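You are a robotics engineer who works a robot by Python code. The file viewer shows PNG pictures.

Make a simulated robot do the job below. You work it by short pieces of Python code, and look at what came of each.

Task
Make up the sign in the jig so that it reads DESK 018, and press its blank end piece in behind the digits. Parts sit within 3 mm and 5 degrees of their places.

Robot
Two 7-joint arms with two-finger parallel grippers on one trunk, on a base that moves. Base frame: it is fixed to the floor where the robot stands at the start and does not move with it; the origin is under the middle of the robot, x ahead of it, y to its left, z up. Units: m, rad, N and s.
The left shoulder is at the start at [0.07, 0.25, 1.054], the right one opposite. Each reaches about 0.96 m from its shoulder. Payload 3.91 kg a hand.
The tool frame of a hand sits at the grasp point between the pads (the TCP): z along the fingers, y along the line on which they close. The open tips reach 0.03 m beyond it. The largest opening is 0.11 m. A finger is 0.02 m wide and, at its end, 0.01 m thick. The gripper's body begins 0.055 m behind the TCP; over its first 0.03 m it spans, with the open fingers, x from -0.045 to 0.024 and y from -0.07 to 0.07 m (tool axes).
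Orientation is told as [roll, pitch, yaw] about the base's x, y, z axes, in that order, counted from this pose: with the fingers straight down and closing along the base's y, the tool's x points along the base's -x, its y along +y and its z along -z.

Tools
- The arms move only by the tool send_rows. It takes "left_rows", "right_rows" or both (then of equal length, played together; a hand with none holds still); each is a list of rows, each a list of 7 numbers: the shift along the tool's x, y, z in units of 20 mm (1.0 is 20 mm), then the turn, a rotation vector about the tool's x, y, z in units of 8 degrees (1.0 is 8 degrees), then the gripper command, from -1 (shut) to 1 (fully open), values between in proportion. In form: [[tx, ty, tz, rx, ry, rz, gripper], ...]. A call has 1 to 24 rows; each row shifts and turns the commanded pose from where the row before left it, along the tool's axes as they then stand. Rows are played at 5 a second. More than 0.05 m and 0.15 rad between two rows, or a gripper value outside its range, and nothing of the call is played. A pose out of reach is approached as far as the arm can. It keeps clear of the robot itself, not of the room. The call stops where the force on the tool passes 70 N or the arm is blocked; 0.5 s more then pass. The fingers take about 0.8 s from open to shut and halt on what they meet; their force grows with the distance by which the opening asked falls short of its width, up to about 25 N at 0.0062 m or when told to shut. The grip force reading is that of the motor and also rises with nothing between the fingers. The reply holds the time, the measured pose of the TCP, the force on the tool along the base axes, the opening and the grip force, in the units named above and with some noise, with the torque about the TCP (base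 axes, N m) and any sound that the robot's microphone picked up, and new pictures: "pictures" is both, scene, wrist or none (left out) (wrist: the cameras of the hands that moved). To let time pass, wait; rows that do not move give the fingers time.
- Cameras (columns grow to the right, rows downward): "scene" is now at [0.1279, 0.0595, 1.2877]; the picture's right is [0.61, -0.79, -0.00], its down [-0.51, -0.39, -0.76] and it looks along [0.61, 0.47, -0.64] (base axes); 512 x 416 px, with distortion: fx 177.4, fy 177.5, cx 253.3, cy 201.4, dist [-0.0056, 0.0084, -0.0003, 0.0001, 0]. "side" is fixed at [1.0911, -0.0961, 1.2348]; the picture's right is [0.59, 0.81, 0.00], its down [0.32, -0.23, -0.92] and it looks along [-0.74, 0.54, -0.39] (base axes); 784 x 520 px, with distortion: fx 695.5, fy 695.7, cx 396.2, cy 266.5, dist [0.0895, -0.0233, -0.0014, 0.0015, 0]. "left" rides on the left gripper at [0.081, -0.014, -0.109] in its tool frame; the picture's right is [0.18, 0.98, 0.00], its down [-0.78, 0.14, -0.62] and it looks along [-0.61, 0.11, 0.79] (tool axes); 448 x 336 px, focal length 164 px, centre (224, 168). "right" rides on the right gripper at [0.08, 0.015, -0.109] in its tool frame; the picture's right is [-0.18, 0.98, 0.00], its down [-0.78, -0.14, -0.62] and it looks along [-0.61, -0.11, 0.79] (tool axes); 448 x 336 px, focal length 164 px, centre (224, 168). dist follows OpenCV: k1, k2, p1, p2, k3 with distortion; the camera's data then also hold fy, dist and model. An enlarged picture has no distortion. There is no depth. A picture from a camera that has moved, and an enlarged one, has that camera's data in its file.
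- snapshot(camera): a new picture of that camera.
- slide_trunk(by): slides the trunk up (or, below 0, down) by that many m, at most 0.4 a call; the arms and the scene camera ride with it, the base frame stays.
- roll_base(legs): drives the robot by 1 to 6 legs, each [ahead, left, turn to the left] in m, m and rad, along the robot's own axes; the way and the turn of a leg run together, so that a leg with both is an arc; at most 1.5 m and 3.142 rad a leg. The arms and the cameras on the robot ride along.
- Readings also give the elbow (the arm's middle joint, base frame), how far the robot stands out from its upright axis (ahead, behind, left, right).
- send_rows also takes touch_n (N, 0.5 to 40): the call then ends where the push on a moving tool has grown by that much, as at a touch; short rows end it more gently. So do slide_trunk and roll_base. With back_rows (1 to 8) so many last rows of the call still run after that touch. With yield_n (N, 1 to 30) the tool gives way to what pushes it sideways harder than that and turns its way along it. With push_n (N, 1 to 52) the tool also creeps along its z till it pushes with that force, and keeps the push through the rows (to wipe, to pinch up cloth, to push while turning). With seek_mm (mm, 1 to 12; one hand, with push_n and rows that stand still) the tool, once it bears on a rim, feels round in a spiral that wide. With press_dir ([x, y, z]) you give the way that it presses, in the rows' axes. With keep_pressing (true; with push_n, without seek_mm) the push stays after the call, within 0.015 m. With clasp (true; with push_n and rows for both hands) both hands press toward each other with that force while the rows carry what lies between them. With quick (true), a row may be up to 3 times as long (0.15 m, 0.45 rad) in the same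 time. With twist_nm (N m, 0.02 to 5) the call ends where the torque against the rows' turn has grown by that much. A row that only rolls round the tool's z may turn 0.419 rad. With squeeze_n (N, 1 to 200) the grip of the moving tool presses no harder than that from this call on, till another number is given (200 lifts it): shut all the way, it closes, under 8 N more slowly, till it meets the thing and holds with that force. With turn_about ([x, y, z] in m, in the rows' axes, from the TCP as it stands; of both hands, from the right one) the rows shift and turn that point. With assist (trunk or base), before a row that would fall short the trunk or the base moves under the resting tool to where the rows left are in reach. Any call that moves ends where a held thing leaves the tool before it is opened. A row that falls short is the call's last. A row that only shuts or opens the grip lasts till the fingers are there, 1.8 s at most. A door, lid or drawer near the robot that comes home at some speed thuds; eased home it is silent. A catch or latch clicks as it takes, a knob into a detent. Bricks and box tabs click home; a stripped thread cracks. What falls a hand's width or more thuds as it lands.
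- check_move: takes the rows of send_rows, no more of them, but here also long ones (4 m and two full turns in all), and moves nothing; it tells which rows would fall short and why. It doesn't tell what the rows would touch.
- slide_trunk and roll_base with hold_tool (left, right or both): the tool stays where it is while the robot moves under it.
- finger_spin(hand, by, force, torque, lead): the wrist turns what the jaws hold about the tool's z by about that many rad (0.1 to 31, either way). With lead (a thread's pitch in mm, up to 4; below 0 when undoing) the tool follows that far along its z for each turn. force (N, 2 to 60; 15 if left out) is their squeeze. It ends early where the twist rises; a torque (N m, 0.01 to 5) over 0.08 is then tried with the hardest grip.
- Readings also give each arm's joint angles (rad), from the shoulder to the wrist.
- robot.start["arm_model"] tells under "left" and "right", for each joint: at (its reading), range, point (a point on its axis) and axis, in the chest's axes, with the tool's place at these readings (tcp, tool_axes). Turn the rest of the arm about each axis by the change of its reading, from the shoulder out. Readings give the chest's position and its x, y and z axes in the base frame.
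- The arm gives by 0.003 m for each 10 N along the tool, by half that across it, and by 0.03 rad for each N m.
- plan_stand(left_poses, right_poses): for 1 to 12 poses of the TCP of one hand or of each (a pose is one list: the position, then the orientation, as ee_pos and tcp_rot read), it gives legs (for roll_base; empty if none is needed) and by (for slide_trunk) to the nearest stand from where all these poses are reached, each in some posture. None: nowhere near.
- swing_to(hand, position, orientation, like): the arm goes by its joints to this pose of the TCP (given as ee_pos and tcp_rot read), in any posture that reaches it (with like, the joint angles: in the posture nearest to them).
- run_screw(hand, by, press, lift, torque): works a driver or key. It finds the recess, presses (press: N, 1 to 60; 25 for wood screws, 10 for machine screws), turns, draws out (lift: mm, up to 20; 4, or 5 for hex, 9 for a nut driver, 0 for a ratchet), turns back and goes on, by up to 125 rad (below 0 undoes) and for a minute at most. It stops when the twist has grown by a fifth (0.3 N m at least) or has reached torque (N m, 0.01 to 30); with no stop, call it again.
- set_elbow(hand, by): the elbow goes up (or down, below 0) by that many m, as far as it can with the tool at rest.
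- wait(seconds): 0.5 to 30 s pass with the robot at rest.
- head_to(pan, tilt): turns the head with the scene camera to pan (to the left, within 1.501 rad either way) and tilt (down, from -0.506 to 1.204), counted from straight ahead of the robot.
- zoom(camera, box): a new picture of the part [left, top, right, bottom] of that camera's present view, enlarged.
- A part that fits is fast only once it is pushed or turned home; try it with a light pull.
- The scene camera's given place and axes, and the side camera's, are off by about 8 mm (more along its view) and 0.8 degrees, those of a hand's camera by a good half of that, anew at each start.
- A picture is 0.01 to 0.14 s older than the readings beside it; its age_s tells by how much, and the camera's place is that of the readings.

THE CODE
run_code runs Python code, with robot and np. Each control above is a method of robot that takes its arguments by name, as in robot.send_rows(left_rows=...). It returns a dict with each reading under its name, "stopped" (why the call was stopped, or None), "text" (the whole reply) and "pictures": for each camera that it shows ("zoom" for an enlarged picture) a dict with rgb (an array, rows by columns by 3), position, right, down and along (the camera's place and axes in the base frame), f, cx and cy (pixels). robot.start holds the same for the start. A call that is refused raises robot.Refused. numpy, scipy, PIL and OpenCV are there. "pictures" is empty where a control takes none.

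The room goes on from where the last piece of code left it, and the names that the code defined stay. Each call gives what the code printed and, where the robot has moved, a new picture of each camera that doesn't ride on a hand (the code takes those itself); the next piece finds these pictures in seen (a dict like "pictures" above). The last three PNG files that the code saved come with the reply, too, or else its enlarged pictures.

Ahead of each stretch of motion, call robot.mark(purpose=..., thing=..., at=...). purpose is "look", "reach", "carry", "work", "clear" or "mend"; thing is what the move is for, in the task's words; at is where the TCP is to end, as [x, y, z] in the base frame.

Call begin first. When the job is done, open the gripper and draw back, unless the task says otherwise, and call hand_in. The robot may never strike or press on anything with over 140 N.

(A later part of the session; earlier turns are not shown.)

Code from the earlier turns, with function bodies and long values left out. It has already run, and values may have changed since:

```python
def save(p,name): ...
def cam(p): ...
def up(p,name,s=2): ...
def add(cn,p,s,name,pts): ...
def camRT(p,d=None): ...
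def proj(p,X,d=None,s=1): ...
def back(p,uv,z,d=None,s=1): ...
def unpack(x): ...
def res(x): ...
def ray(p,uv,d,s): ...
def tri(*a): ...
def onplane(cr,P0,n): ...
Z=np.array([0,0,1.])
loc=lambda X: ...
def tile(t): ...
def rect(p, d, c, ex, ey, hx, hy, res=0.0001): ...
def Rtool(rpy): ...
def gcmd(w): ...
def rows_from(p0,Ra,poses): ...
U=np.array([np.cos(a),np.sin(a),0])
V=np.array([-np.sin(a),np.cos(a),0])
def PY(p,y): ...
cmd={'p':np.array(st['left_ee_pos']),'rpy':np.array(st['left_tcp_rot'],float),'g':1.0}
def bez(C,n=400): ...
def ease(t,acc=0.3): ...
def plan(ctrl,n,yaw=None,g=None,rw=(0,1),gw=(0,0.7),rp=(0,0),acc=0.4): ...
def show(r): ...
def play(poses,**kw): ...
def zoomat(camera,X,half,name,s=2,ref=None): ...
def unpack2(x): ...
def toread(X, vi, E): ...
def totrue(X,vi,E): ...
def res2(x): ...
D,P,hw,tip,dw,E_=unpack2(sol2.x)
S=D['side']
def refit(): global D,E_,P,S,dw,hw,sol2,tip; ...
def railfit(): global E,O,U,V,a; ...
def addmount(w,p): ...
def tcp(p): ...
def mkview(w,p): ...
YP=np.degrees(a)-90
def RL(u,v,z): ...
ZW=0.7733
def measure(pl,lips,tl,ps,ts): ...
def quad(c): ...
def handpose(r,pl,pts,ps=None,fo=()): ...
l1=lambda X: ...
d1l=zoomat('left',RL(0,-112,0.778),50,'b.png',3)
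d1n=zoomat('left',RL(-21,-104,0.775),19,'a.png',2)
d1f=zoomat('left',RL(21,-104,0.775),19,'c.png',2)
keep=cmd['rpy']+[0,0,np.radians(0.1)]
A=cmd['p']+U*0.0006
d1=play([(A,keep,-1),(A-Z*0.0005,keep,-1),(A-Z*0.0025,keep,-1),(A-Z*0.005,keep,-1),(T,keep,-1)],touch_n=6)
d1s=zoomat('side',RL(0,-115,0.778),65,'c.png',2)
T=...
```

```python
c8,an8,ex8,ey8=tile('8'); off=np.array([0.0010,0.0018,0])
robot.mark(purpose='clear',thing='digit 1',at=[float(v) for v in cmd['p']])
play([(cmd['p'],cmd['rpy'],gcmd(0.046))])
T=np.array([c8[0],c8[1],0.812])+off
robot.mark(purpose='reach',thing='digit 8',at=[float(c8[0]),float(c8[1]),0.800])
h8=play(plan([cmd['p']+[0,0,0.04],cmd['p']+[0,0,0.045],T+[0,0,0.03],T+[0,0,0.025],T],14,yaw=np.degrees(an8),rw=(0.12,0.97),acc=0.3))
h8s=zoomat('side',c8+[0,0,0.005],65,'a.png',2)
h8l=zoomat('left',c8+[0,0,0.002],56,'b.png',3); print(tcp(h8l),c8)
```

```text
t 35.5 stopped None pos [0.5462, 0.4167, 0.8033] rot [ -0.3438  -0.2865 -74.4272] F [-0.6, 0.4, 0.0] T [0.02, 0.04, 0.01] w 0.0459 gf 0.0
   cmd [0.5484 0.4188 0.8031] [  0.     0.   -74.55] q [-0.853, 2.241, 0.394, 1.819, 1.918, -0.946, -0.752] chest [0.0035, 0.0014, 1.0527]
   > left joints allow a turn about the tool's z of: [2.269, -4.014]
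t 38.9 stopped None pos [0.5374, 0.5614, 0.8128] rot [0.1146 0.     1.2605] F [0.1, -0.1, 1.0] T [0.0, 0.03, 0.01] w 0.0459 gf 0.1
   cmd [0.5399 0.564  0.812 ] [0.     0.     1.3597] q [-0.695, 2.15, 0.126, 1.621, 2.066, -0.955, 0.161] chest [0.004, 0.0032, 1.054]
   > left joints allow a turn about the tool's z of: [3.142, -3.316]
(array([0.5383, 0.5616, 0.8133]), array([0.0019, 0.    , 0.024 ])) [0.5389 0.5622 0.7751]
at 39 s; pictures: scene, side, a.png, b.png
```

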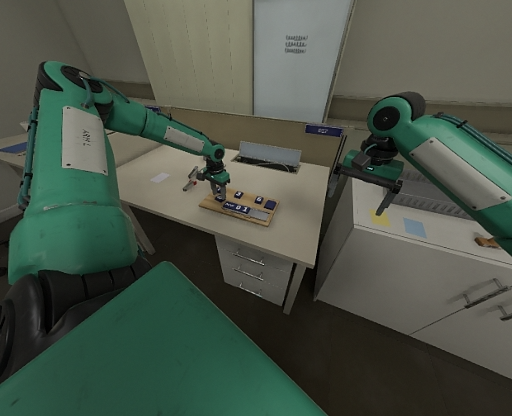

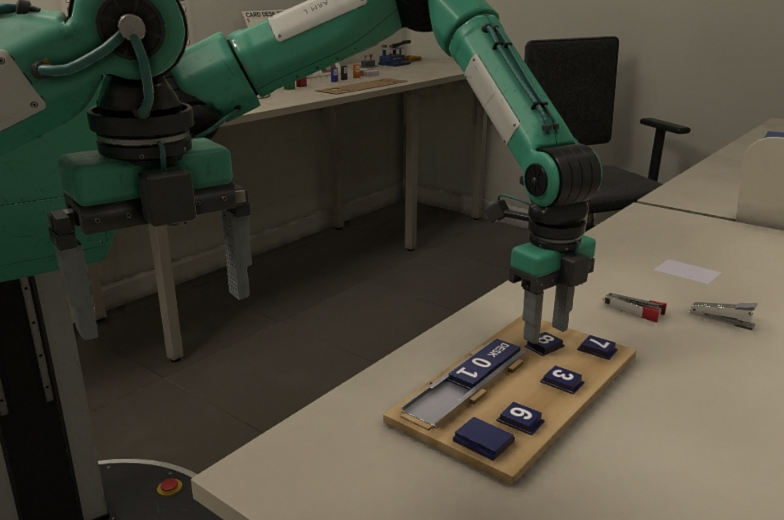

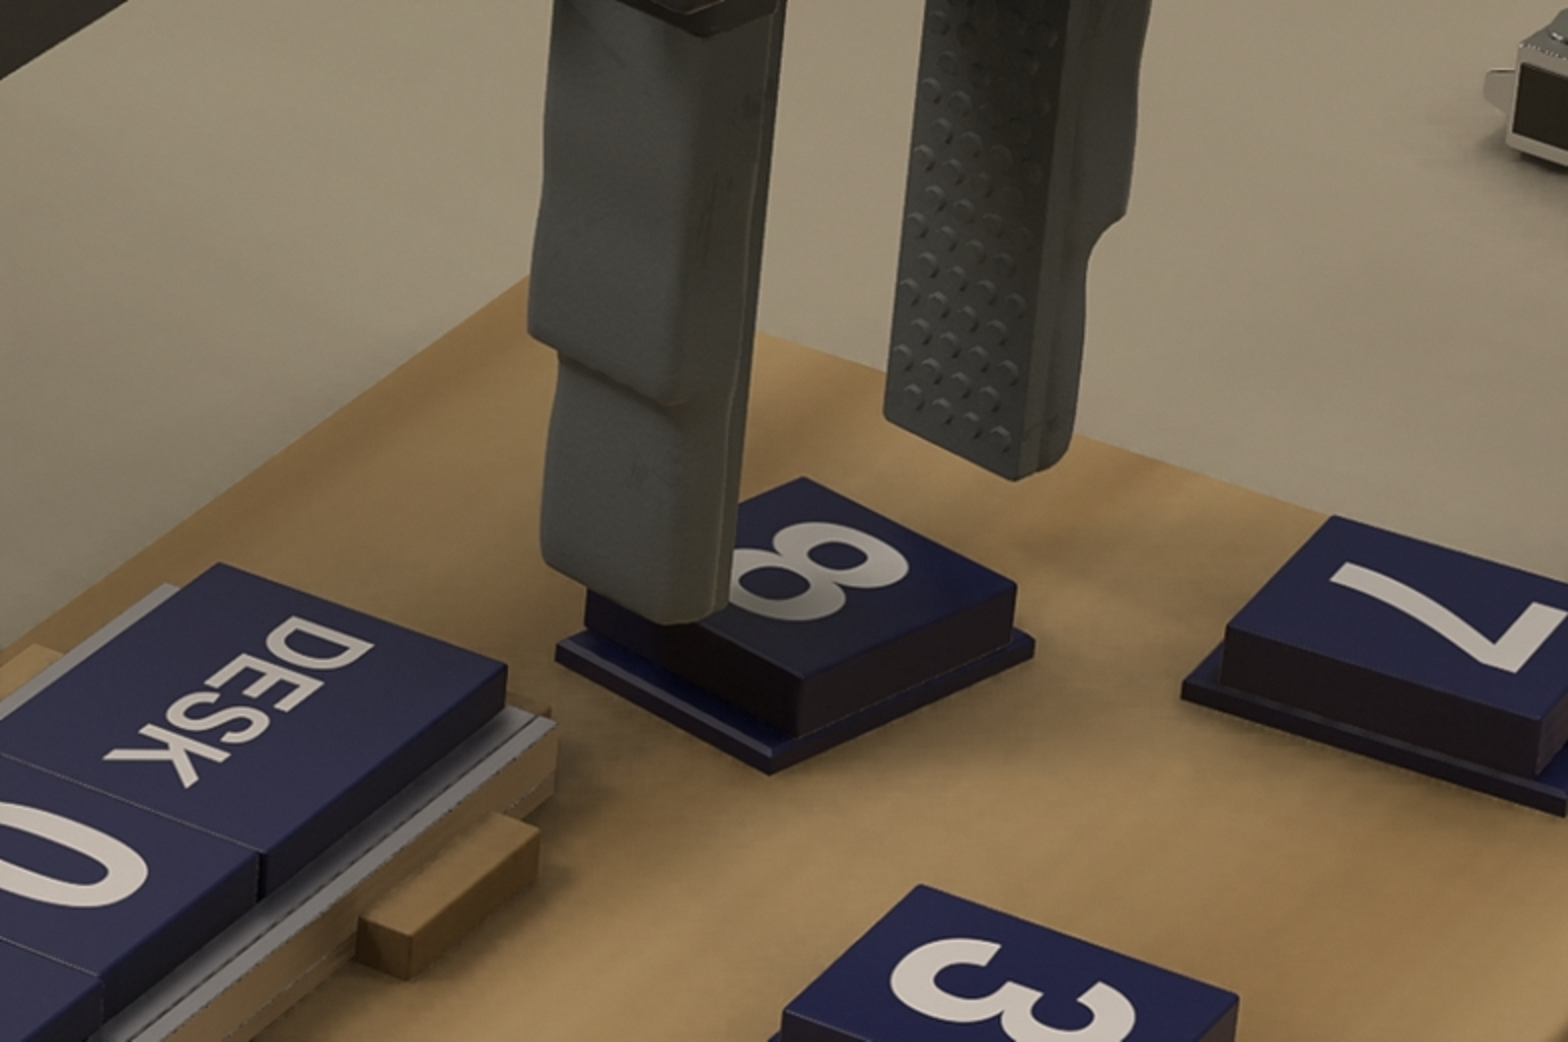

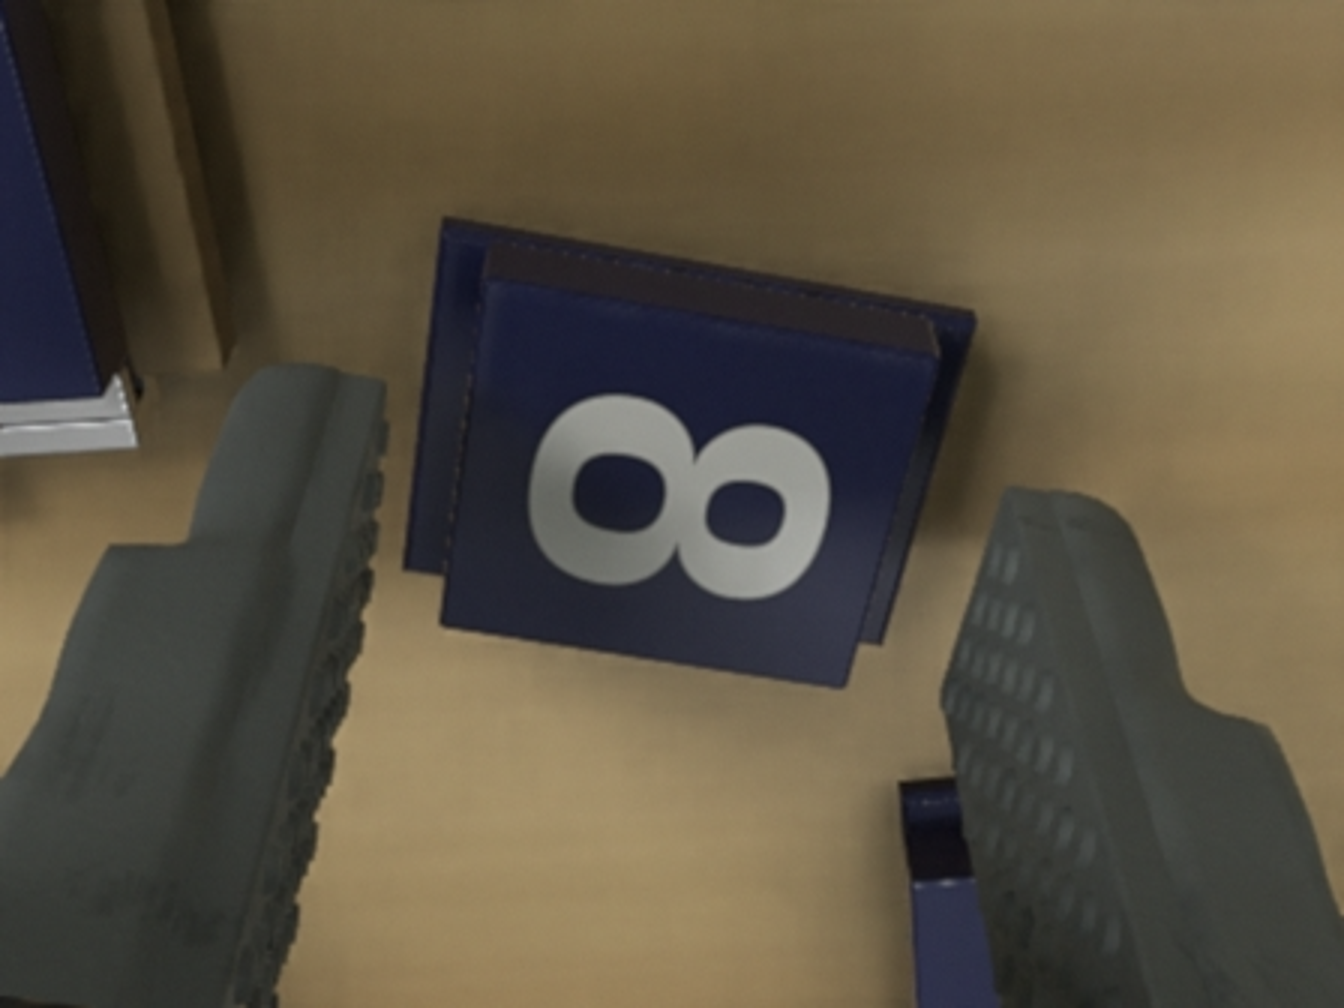

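```python
for n,uv in [('8_NL',(803,476)),('8_FR',(803,680)),('8_FL',(1017,584))]: print(n,1000*(back(h8s,uv,0.7751,S,2)-P[n]))
hp,hq=handpose(h8,h8l,[(P['8_NL'],(941,356)),(P['8_NR'],(484,277)),(P['8_FR'],(440,626)),(P['8_FL'],(845,689)),(P['7_NR'],(912,883))],h8s,[(1,1,884,417),(-1,1,1014,483),(-1,-1,728,607)])
print(c8-hp)
```

```text
8_NL [-0.3692  0.3684 -0.0255]
8_FR [ 0.1333 -0.2218 -0.0255]
8_FL [ 0.0131 -0.016  -0.0255]
hand [0.5388 0.5621 0.8123] [ 0.1018 -0.0087  1.3515] cmd-true mm [ 1.0913  1.9316 -0.2589] res [-0.9  1.   1.1  0.5  1.   0.5  0.4  0.   0.1 -0.2 -0.6 -0.5  1.8 -0.4  1.3  0.2  0.5  0.4 -1.  -0.  -0.1 -0.2]
[ 0.0001  0.0001 -0.0371]
at 39 s; pictures: none, as the robot has not moved
```

```python
T=cmd['p']-Z*0.0120
robot.mark(purpose='reach',thing='digit 8',at=[float(c8[0]),float(c8[1]),0.800])
k8=play(plan([T],4)+[(T,cmd['rpy'],gcmd(0.041)),(T,cmd['rpy'],-1.0)])
k8s=zoomat('side',c8+[0,0,0.005],65,'c.png',2)
if 0.033<k8['left_grip_width']<0.037:
    YP=-74.7
    T=RL(2.2,-116.0,0.8110)
    robot.mark(purpose='carry',thing='digit 8',at=[float(v) for v in RL(0,-118,0.8035)])
    m8=play(plan([cmd['p']+[0,0,0.055],cmd['p']+[0,0,0.06],T+[0,0,0.04],T+[0,0,0.035],T],17,yaw=YP,rw=(0.17,0.92),acc=0.3))
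    m8s=zoomat('side',RL(0,-115,0.778),65,'a.png',2)
    m8l=zoomat('left',RL(0,-112,0.778),50,'b.png',3); print(tcp(m8l),loc(tcp(m8l)[0]))
```

```text
t 40.7 stopped None pos [0.538, 0.5628, 0.8] rot [0.     0.2292 1.2032] F [0.1, 0.8, 0.9] T [-0.02, -0.04, -0.01] w 0.035 gf 25.4
   cmd [0.5399 0.564  0.8   ] [0.     0.     1.3597] q [-0.728, 2.147, 0.134, 1.613, 2.063, -0.937, 0.159] chest [0.0041, 0.0033, 1.0539]
   > left joints allow a turn about the tool's z of: [3.142, -3.316]
t 44.5 stopped None pos [0.5648, 0.3489, 0.812] rot [ -0.0573  -0.1146 -74.8283] F [0.3, 0.2, -0.3] T [0.01, 0.01, -0.03] w 0.035 gf 25.2
   cmd [0.5668 0.3507 0.811 ] [  0.    0.  -74.7] q [-0.909, 2.379, 0.478, 1.829, 1.955, -0.923, -0.632] chest [0.0044, -0.0004, 1.0521]
   > left joints allow a turn about the tool's z of: [2.443, -3.665]
(array([0.5657, 0.3479, 0.8107]), array([-0.0001, -0.0017, -1.3058])) [   0.4038 -118.4368  810.6933]
at 45 s; pictures: scene, side, c.png, a.png, b.png
```

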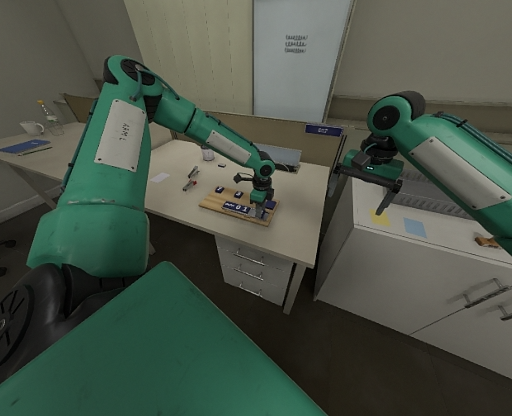

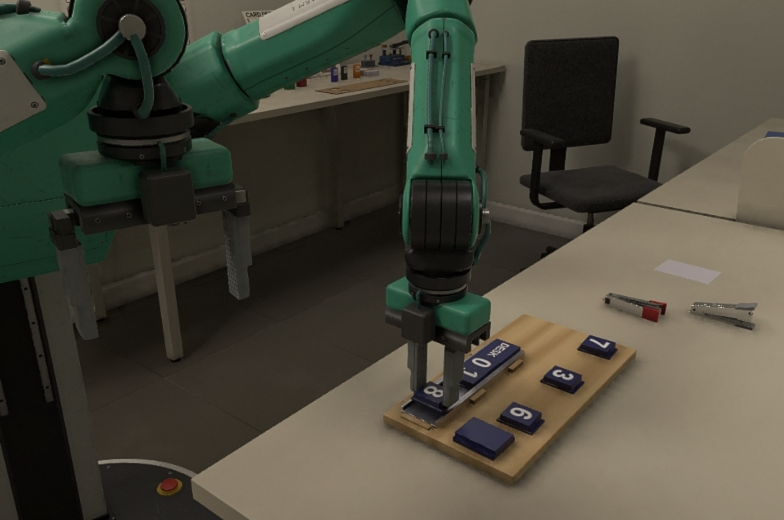

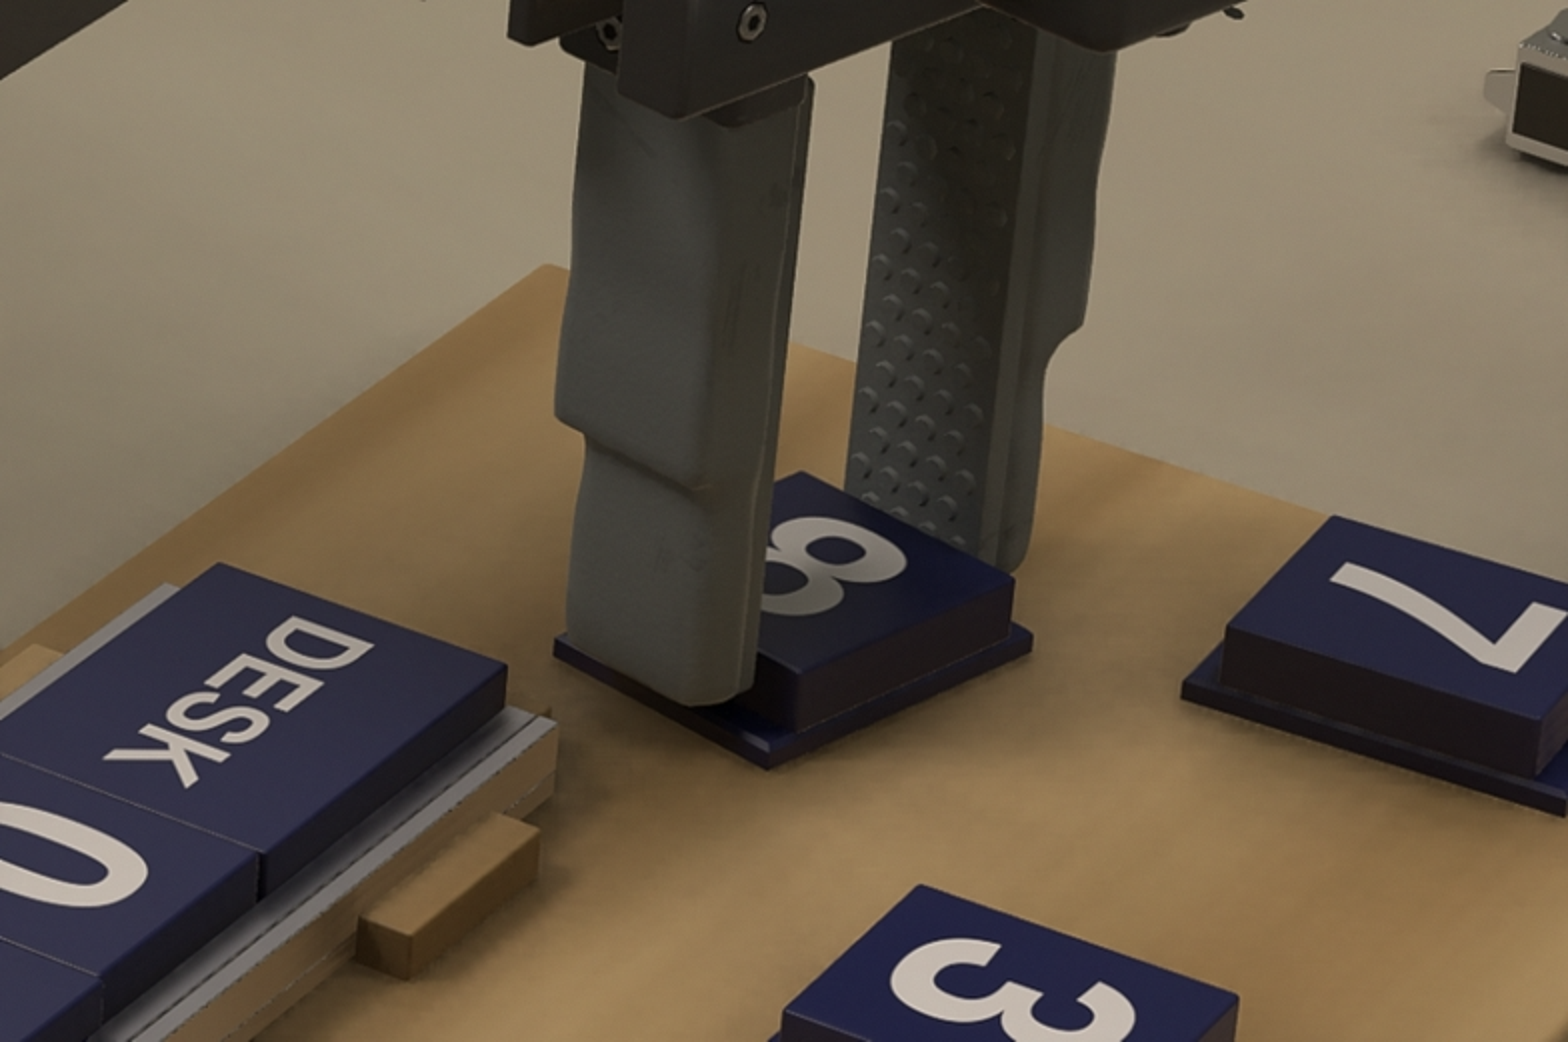

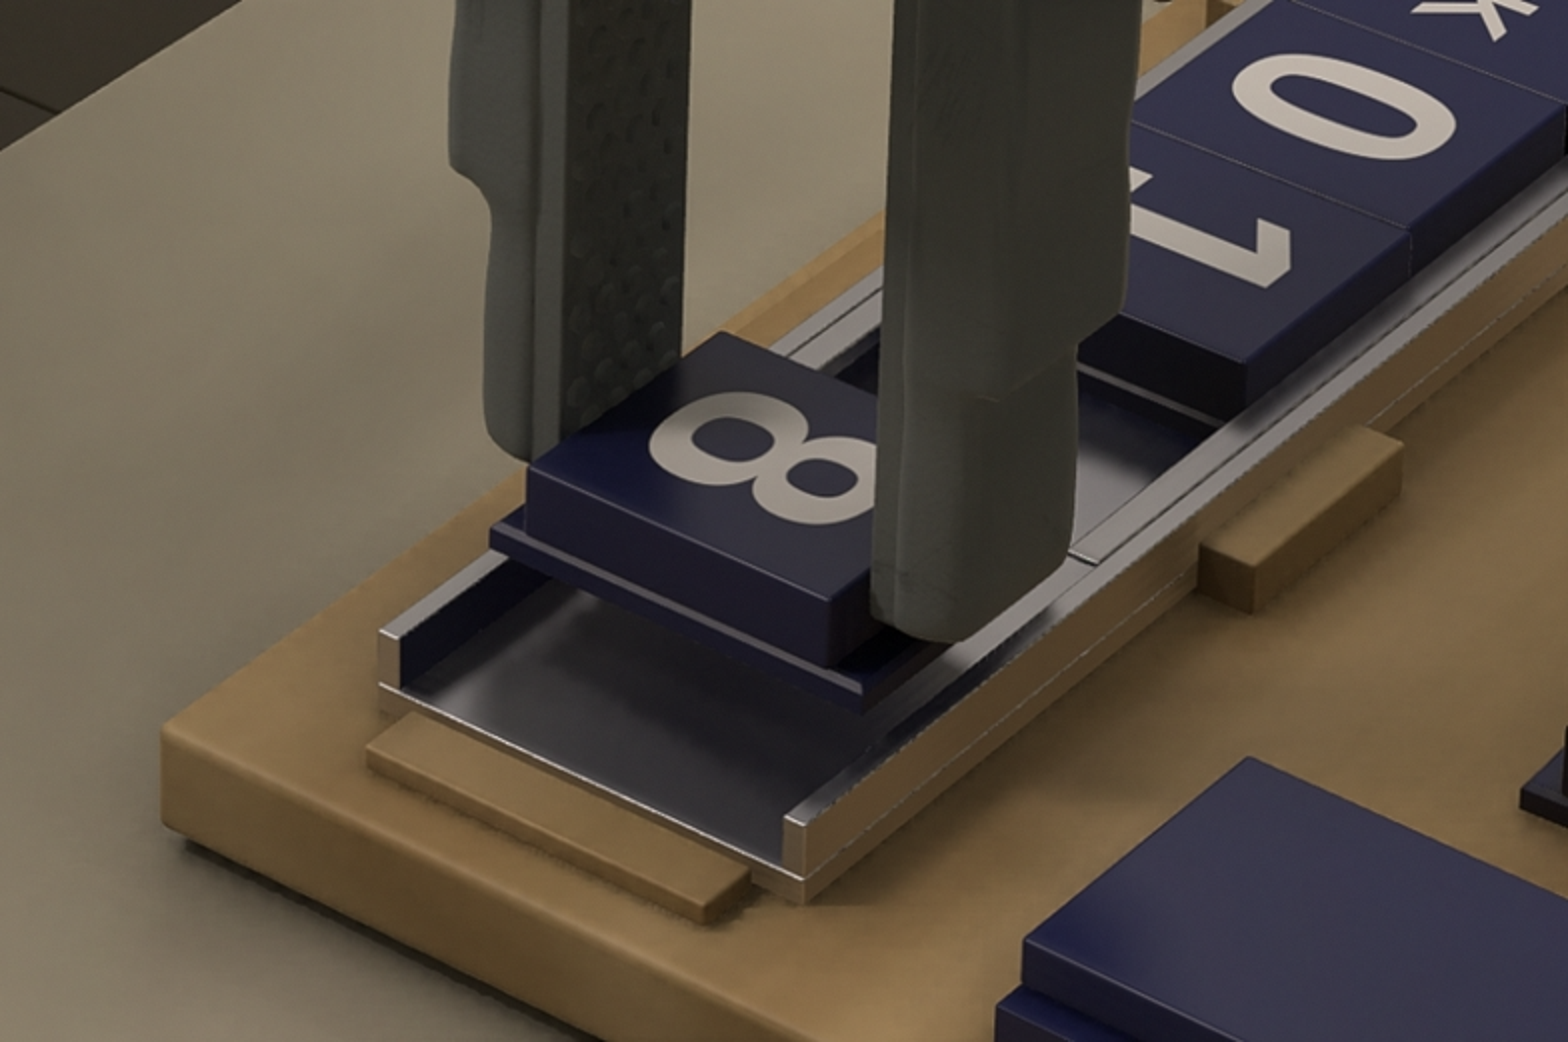

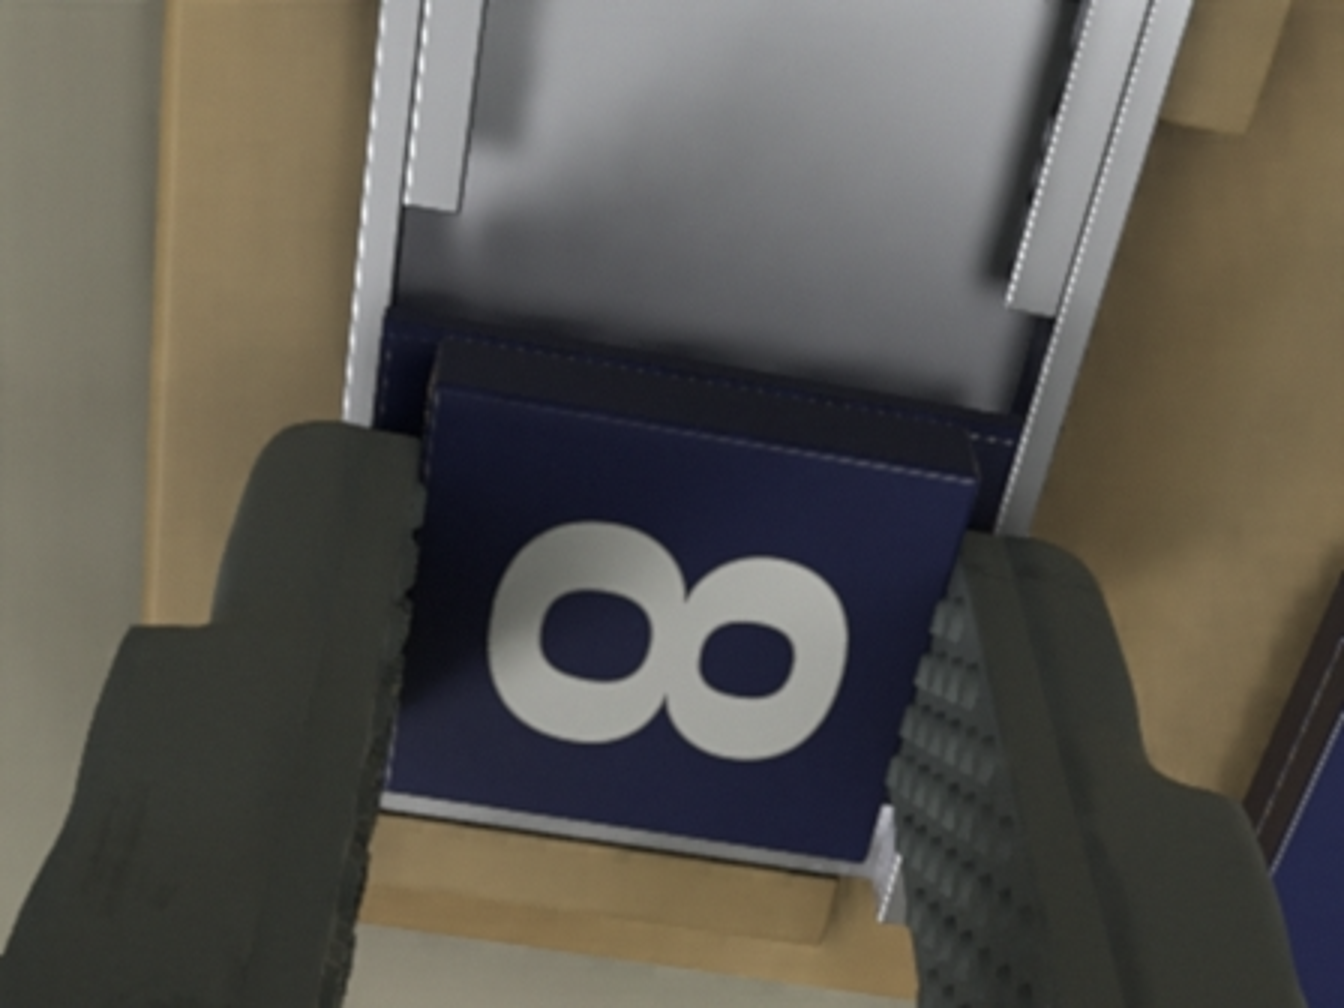

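```python
measure(m8l,[(404,204),(457,212),(1004,306),(1056,317)],[(432,387),(386,792),(866,862),(980,481)],m8s,[(722,330),(527,466),(829,601),None])
```

```text
lips [array([-21.2151, -96.1226]), array([-17.715 , -96.0317]), array([ 19.5695, -95.8419]), array([ 23.2614, -95.9638])]
shift -0.0009752207142594495 0.00018996836814592997
0 [ -18.3705 -102.0609  786.8464] 0.17491310123610737
1 [ -18.3405 -133.3075  786.9171] 0.11304854158783864
2 [  16.9913 -133.349   786.6965] 0.0526996614522294
[[ -18.5244 -102.1678  786.82  ]
 [ -18.2443 -133.3058  786.82  ]
 [  17.0054 -133.2334  786.82  ]
 [  17.1456 -102.2988  786.82  ]] [  -0.6544 -117.7515  786.82  ]
yaw -0.04732878391194342 0.12914190549229643
at 45 s; pictures: none, as the robot has not moved
```

```python
keep=cmd['rpy'].copy()
A=cmd['p']+U*0.0008; T=A-Z*0.0083
robot.mark(purpose='carry',thing='digit 8',at=[float(v) for v in T])
d8=play([(A-Z*0.0004,keep,-1),(A-Z*0.0018,keep,-1),(A-Z*0.0042,keep,-1),(A-Z*0.007,keep,-1),(T,keep,-1)],touch_n=6)
d8s=zoomat('side',RL(0,-115,0.778),65,'c.png',2)
if not d8['stopped'] and d8['left_force'][2]<4:
    T=cmd['p']+V*0.0388
    robot.mark(purpose='work',thing='digit 8',at=[float(v) for v in T])
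    s8=play(plan([T],10,acc=0.2),touch_n=6)
    s8s=zoomat('side',RL(0,-85,0.778),65,'a.png',2)
    s8l=zoomat('left',RL(0,-78,0.778),50,'b.png',3); print(loc(tcp(s8l)[0]),loc(cmd['p']))
```

```text
t 46.0 stopped None pos [0.5649, 0.3482, 0.8025] rot [ -0.1146  -0.0573 -74.771 ] F [-0.5, -0.5, -0.3] T [0.02, -0.03, 0.03] w 0.035 gf 25.0
   cmd [0.5676 0.3509 0.8027] [  0.    0.  -74.7] q [-0.927, 2.384, 0.478, 1.822, 1.948, -0.909, -0.628] chest [0.0044, -0.0005, 1.0521]
   > left joints allow a turn about the tool's z of: [2.443, -3.665]
t 48.3 stopped None pos [0.5553, 0.3852, 0.8038] rot [ -0.1146  -0.1719 -74.771 ] F [0.6, -1.6, 0.6] T [-0.06, -0.02, 0.0] w 0.035 gf 24.7
   cmd [0.5573 0.3883 0.8027] [  0.    0.  -74.7] q [-0.89, 2.302, 0.438, 1.826, 1.923, -0.93, -0.693] chest [0.0043, -0.0004, 1.0521]
   > left joints allow a turn about the tool's z of: [2.269, -3.84]
[  0.9163 -79.6432 803.7082] [  3.  -77.2 802.7]
at 48 s; pictures: scene, side, c.png, a.png, b.png
```

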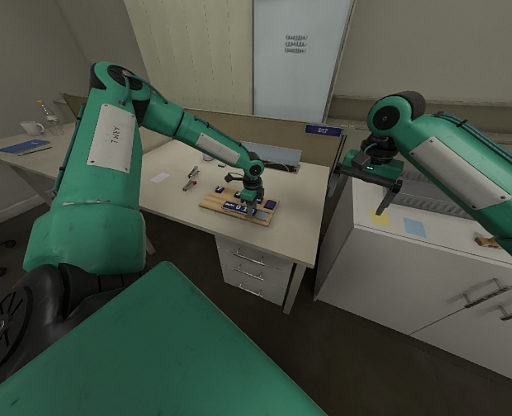

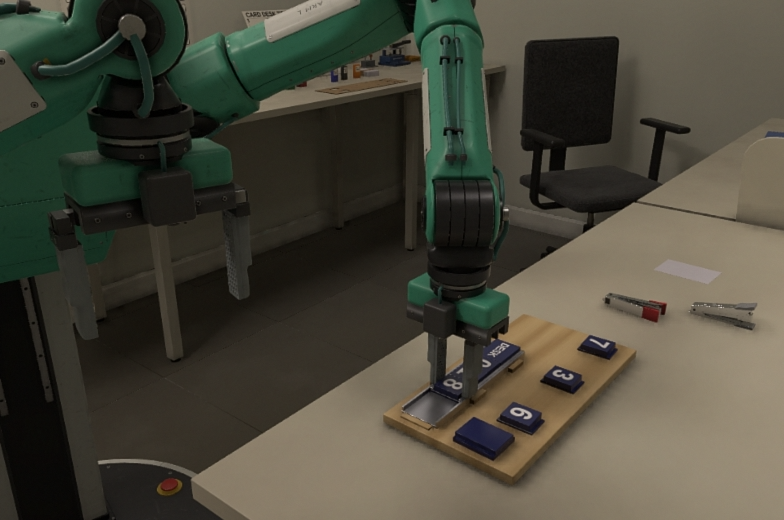

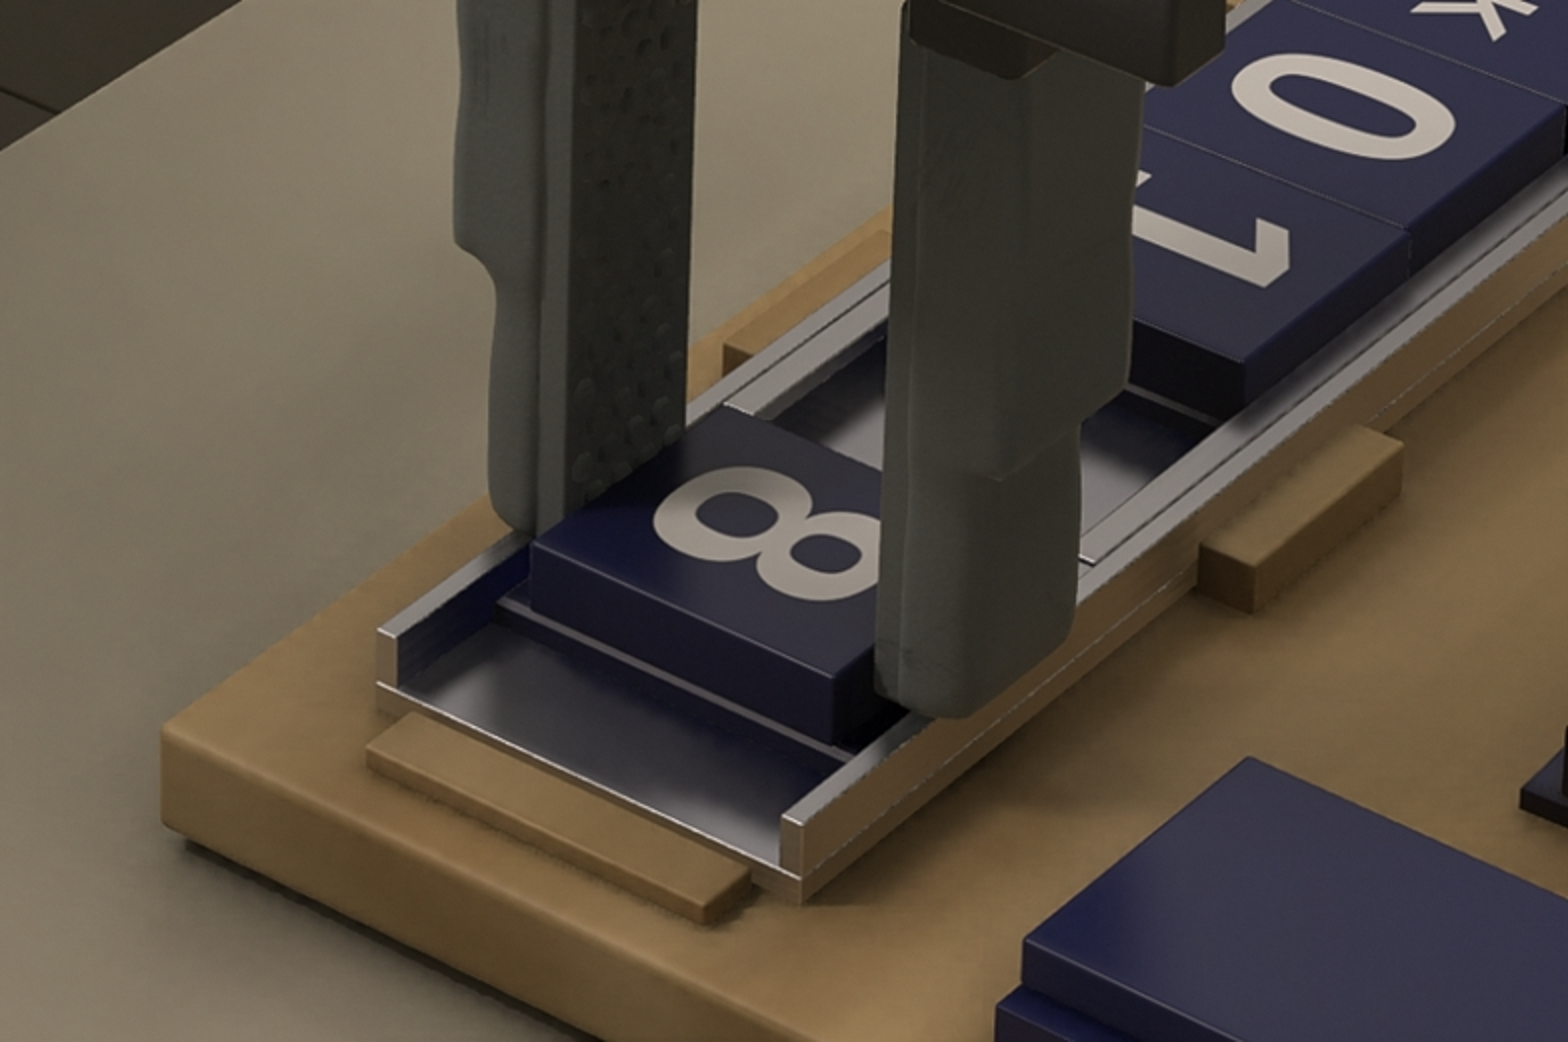

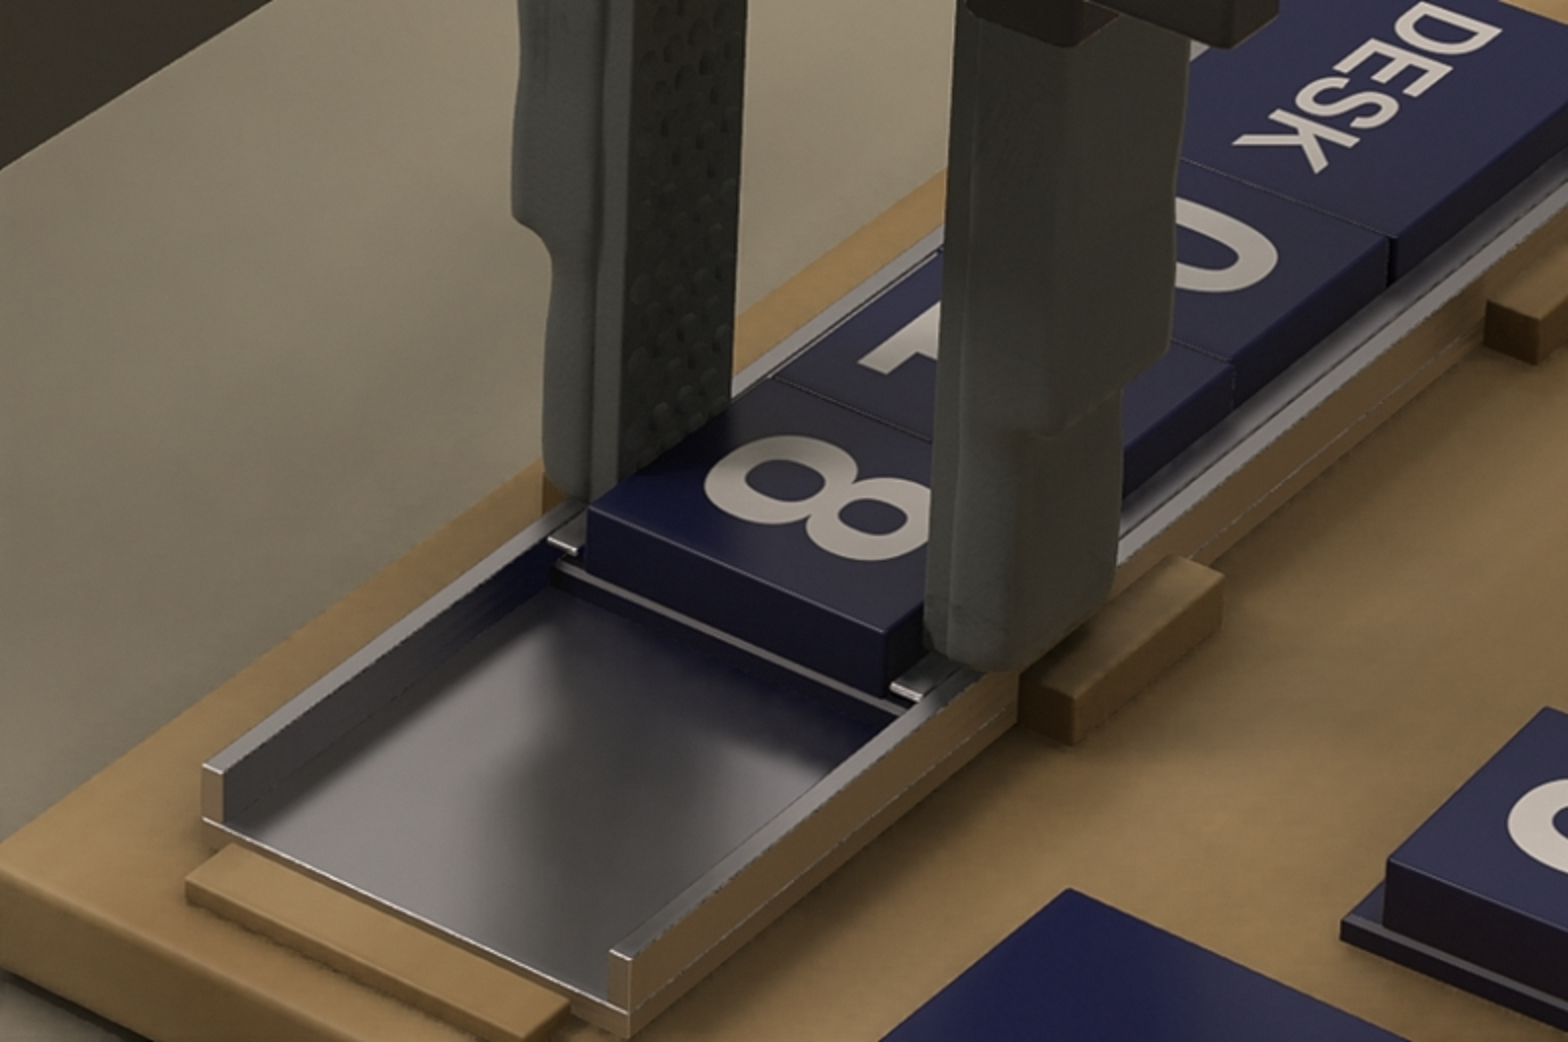

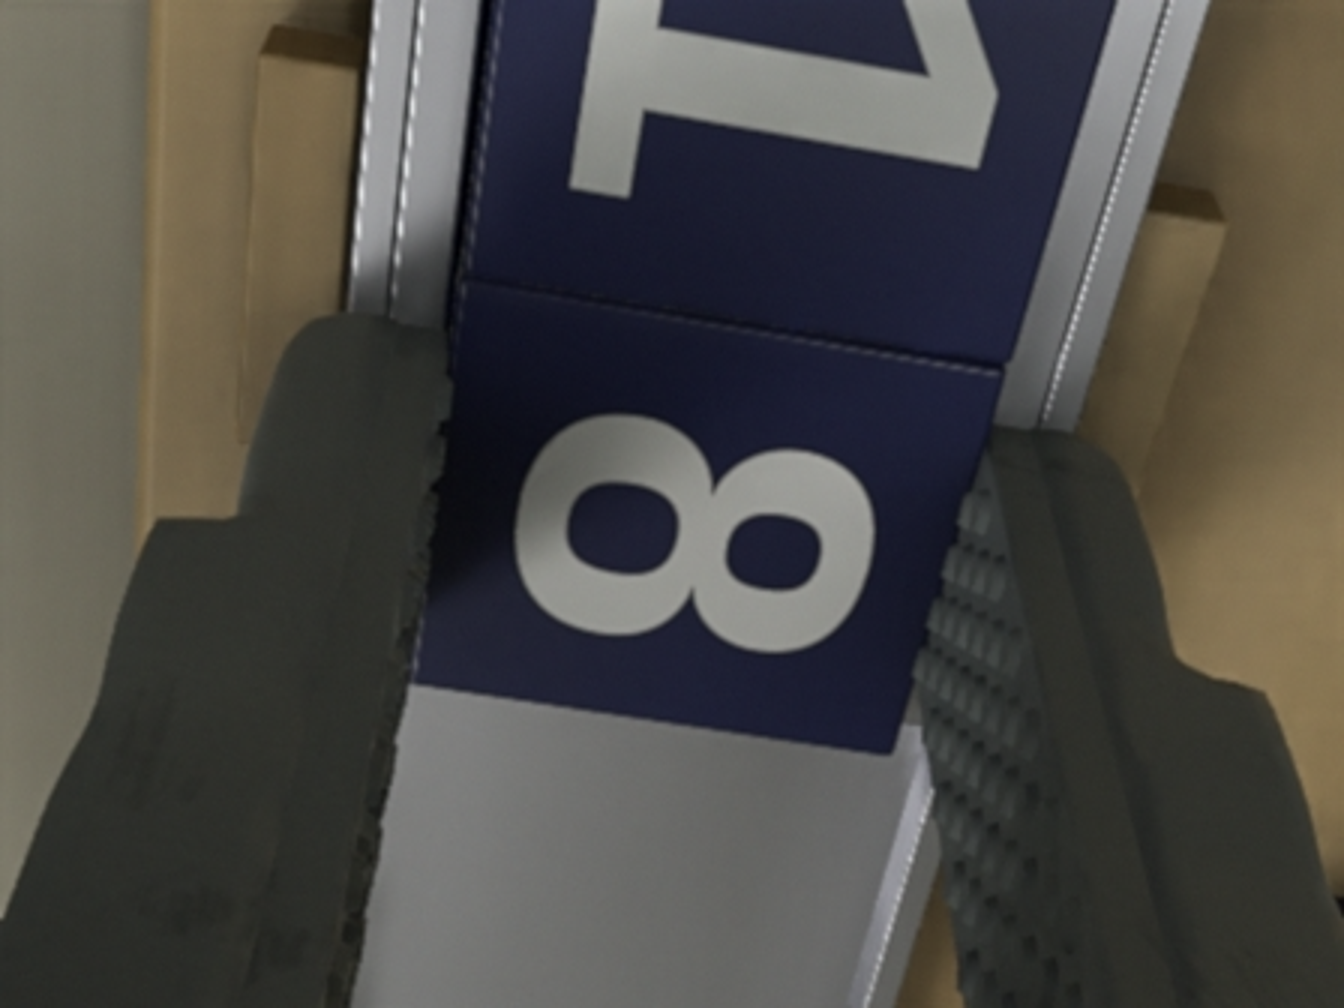

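```python
cB,anB,exB,eyB=tile('B'); off=np.array([0.0012,0.0018,0])
robot.mark(purpose='clear',thing='digit 8',at=[float(v) for v in cmd['p']])
play([(cmd['p'],cmd['rpy'],gcmd(0.047))])
T=np.array([cB[0],cB[1],0.812])+off
robot.mark(purpose='reach',thing='blank end piece',at=[float(cB[0]),float(cB[1]),0.800])
hB=play(plan([cmd['p']+[0,0,0.035],cmd['p']+[0,0,0.04],T+[0,0,0.025],T+[0,0,0.02],T],16,yaw=np.degrees(anB),rw=(0.13,0.97),acc=0.25))
hBs=zoomat('side',cB+[0,0,0.005],65,'a.png',2)
hBl=zoomat('left',cB+[0,0,0.002],60,'b.png',3); print(tcp(hBl),cB)
hBr=zoomat('side',RL(0,-95,0.775),65,'c.png',2)
```

```text
t 49.2 stopped None pos [0.5539, 0.3868, 0.8027] rot [ -0.1146  -0.1719 -74.771 ] F [0.2, 0.0, 1.3] T [0.01, -0.01, -0.03] w 0.0467 gf 0.0
   cmd [0.5573 0.3883 0.8027] [  0.    0.  -74.7] q [-0.888, 2.299, 0.436, 1.826, 1.923, -0.93, -0.695] chest [0.0042, -0.0003, 1.0521]
   > left joints allow a turn about the tool's z of: [2.269, -3.84]
t 52.9 stopped None pos [0.6443, 0.3524, 0.8137] rot [-0.2292  0.2865 14.4958] F [-0.7, -0.1, 0.2] T [-0.02, -0.01, 0.01] w 0.0469 gf 0.0
   cmd [0.6453 0.355  0.812 ] [ 0.      0.     14.5508] q [-1.026, 2.494, 0.534, 1.545, 2.117, -0.962, 0.747] chest [0.0038, 0.0005, 1.0533]
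   > left joints allow a turn about the tool's z of: [3.84, -2.269]
(array([0.6424, 0.3515, 0.8125]), array([-0.006 ,  0.    ,  0.2543])) [0.6441 0.3532 0.7752]
at 53 s; pictures: scene, side, a.png, b.png, c.png
```

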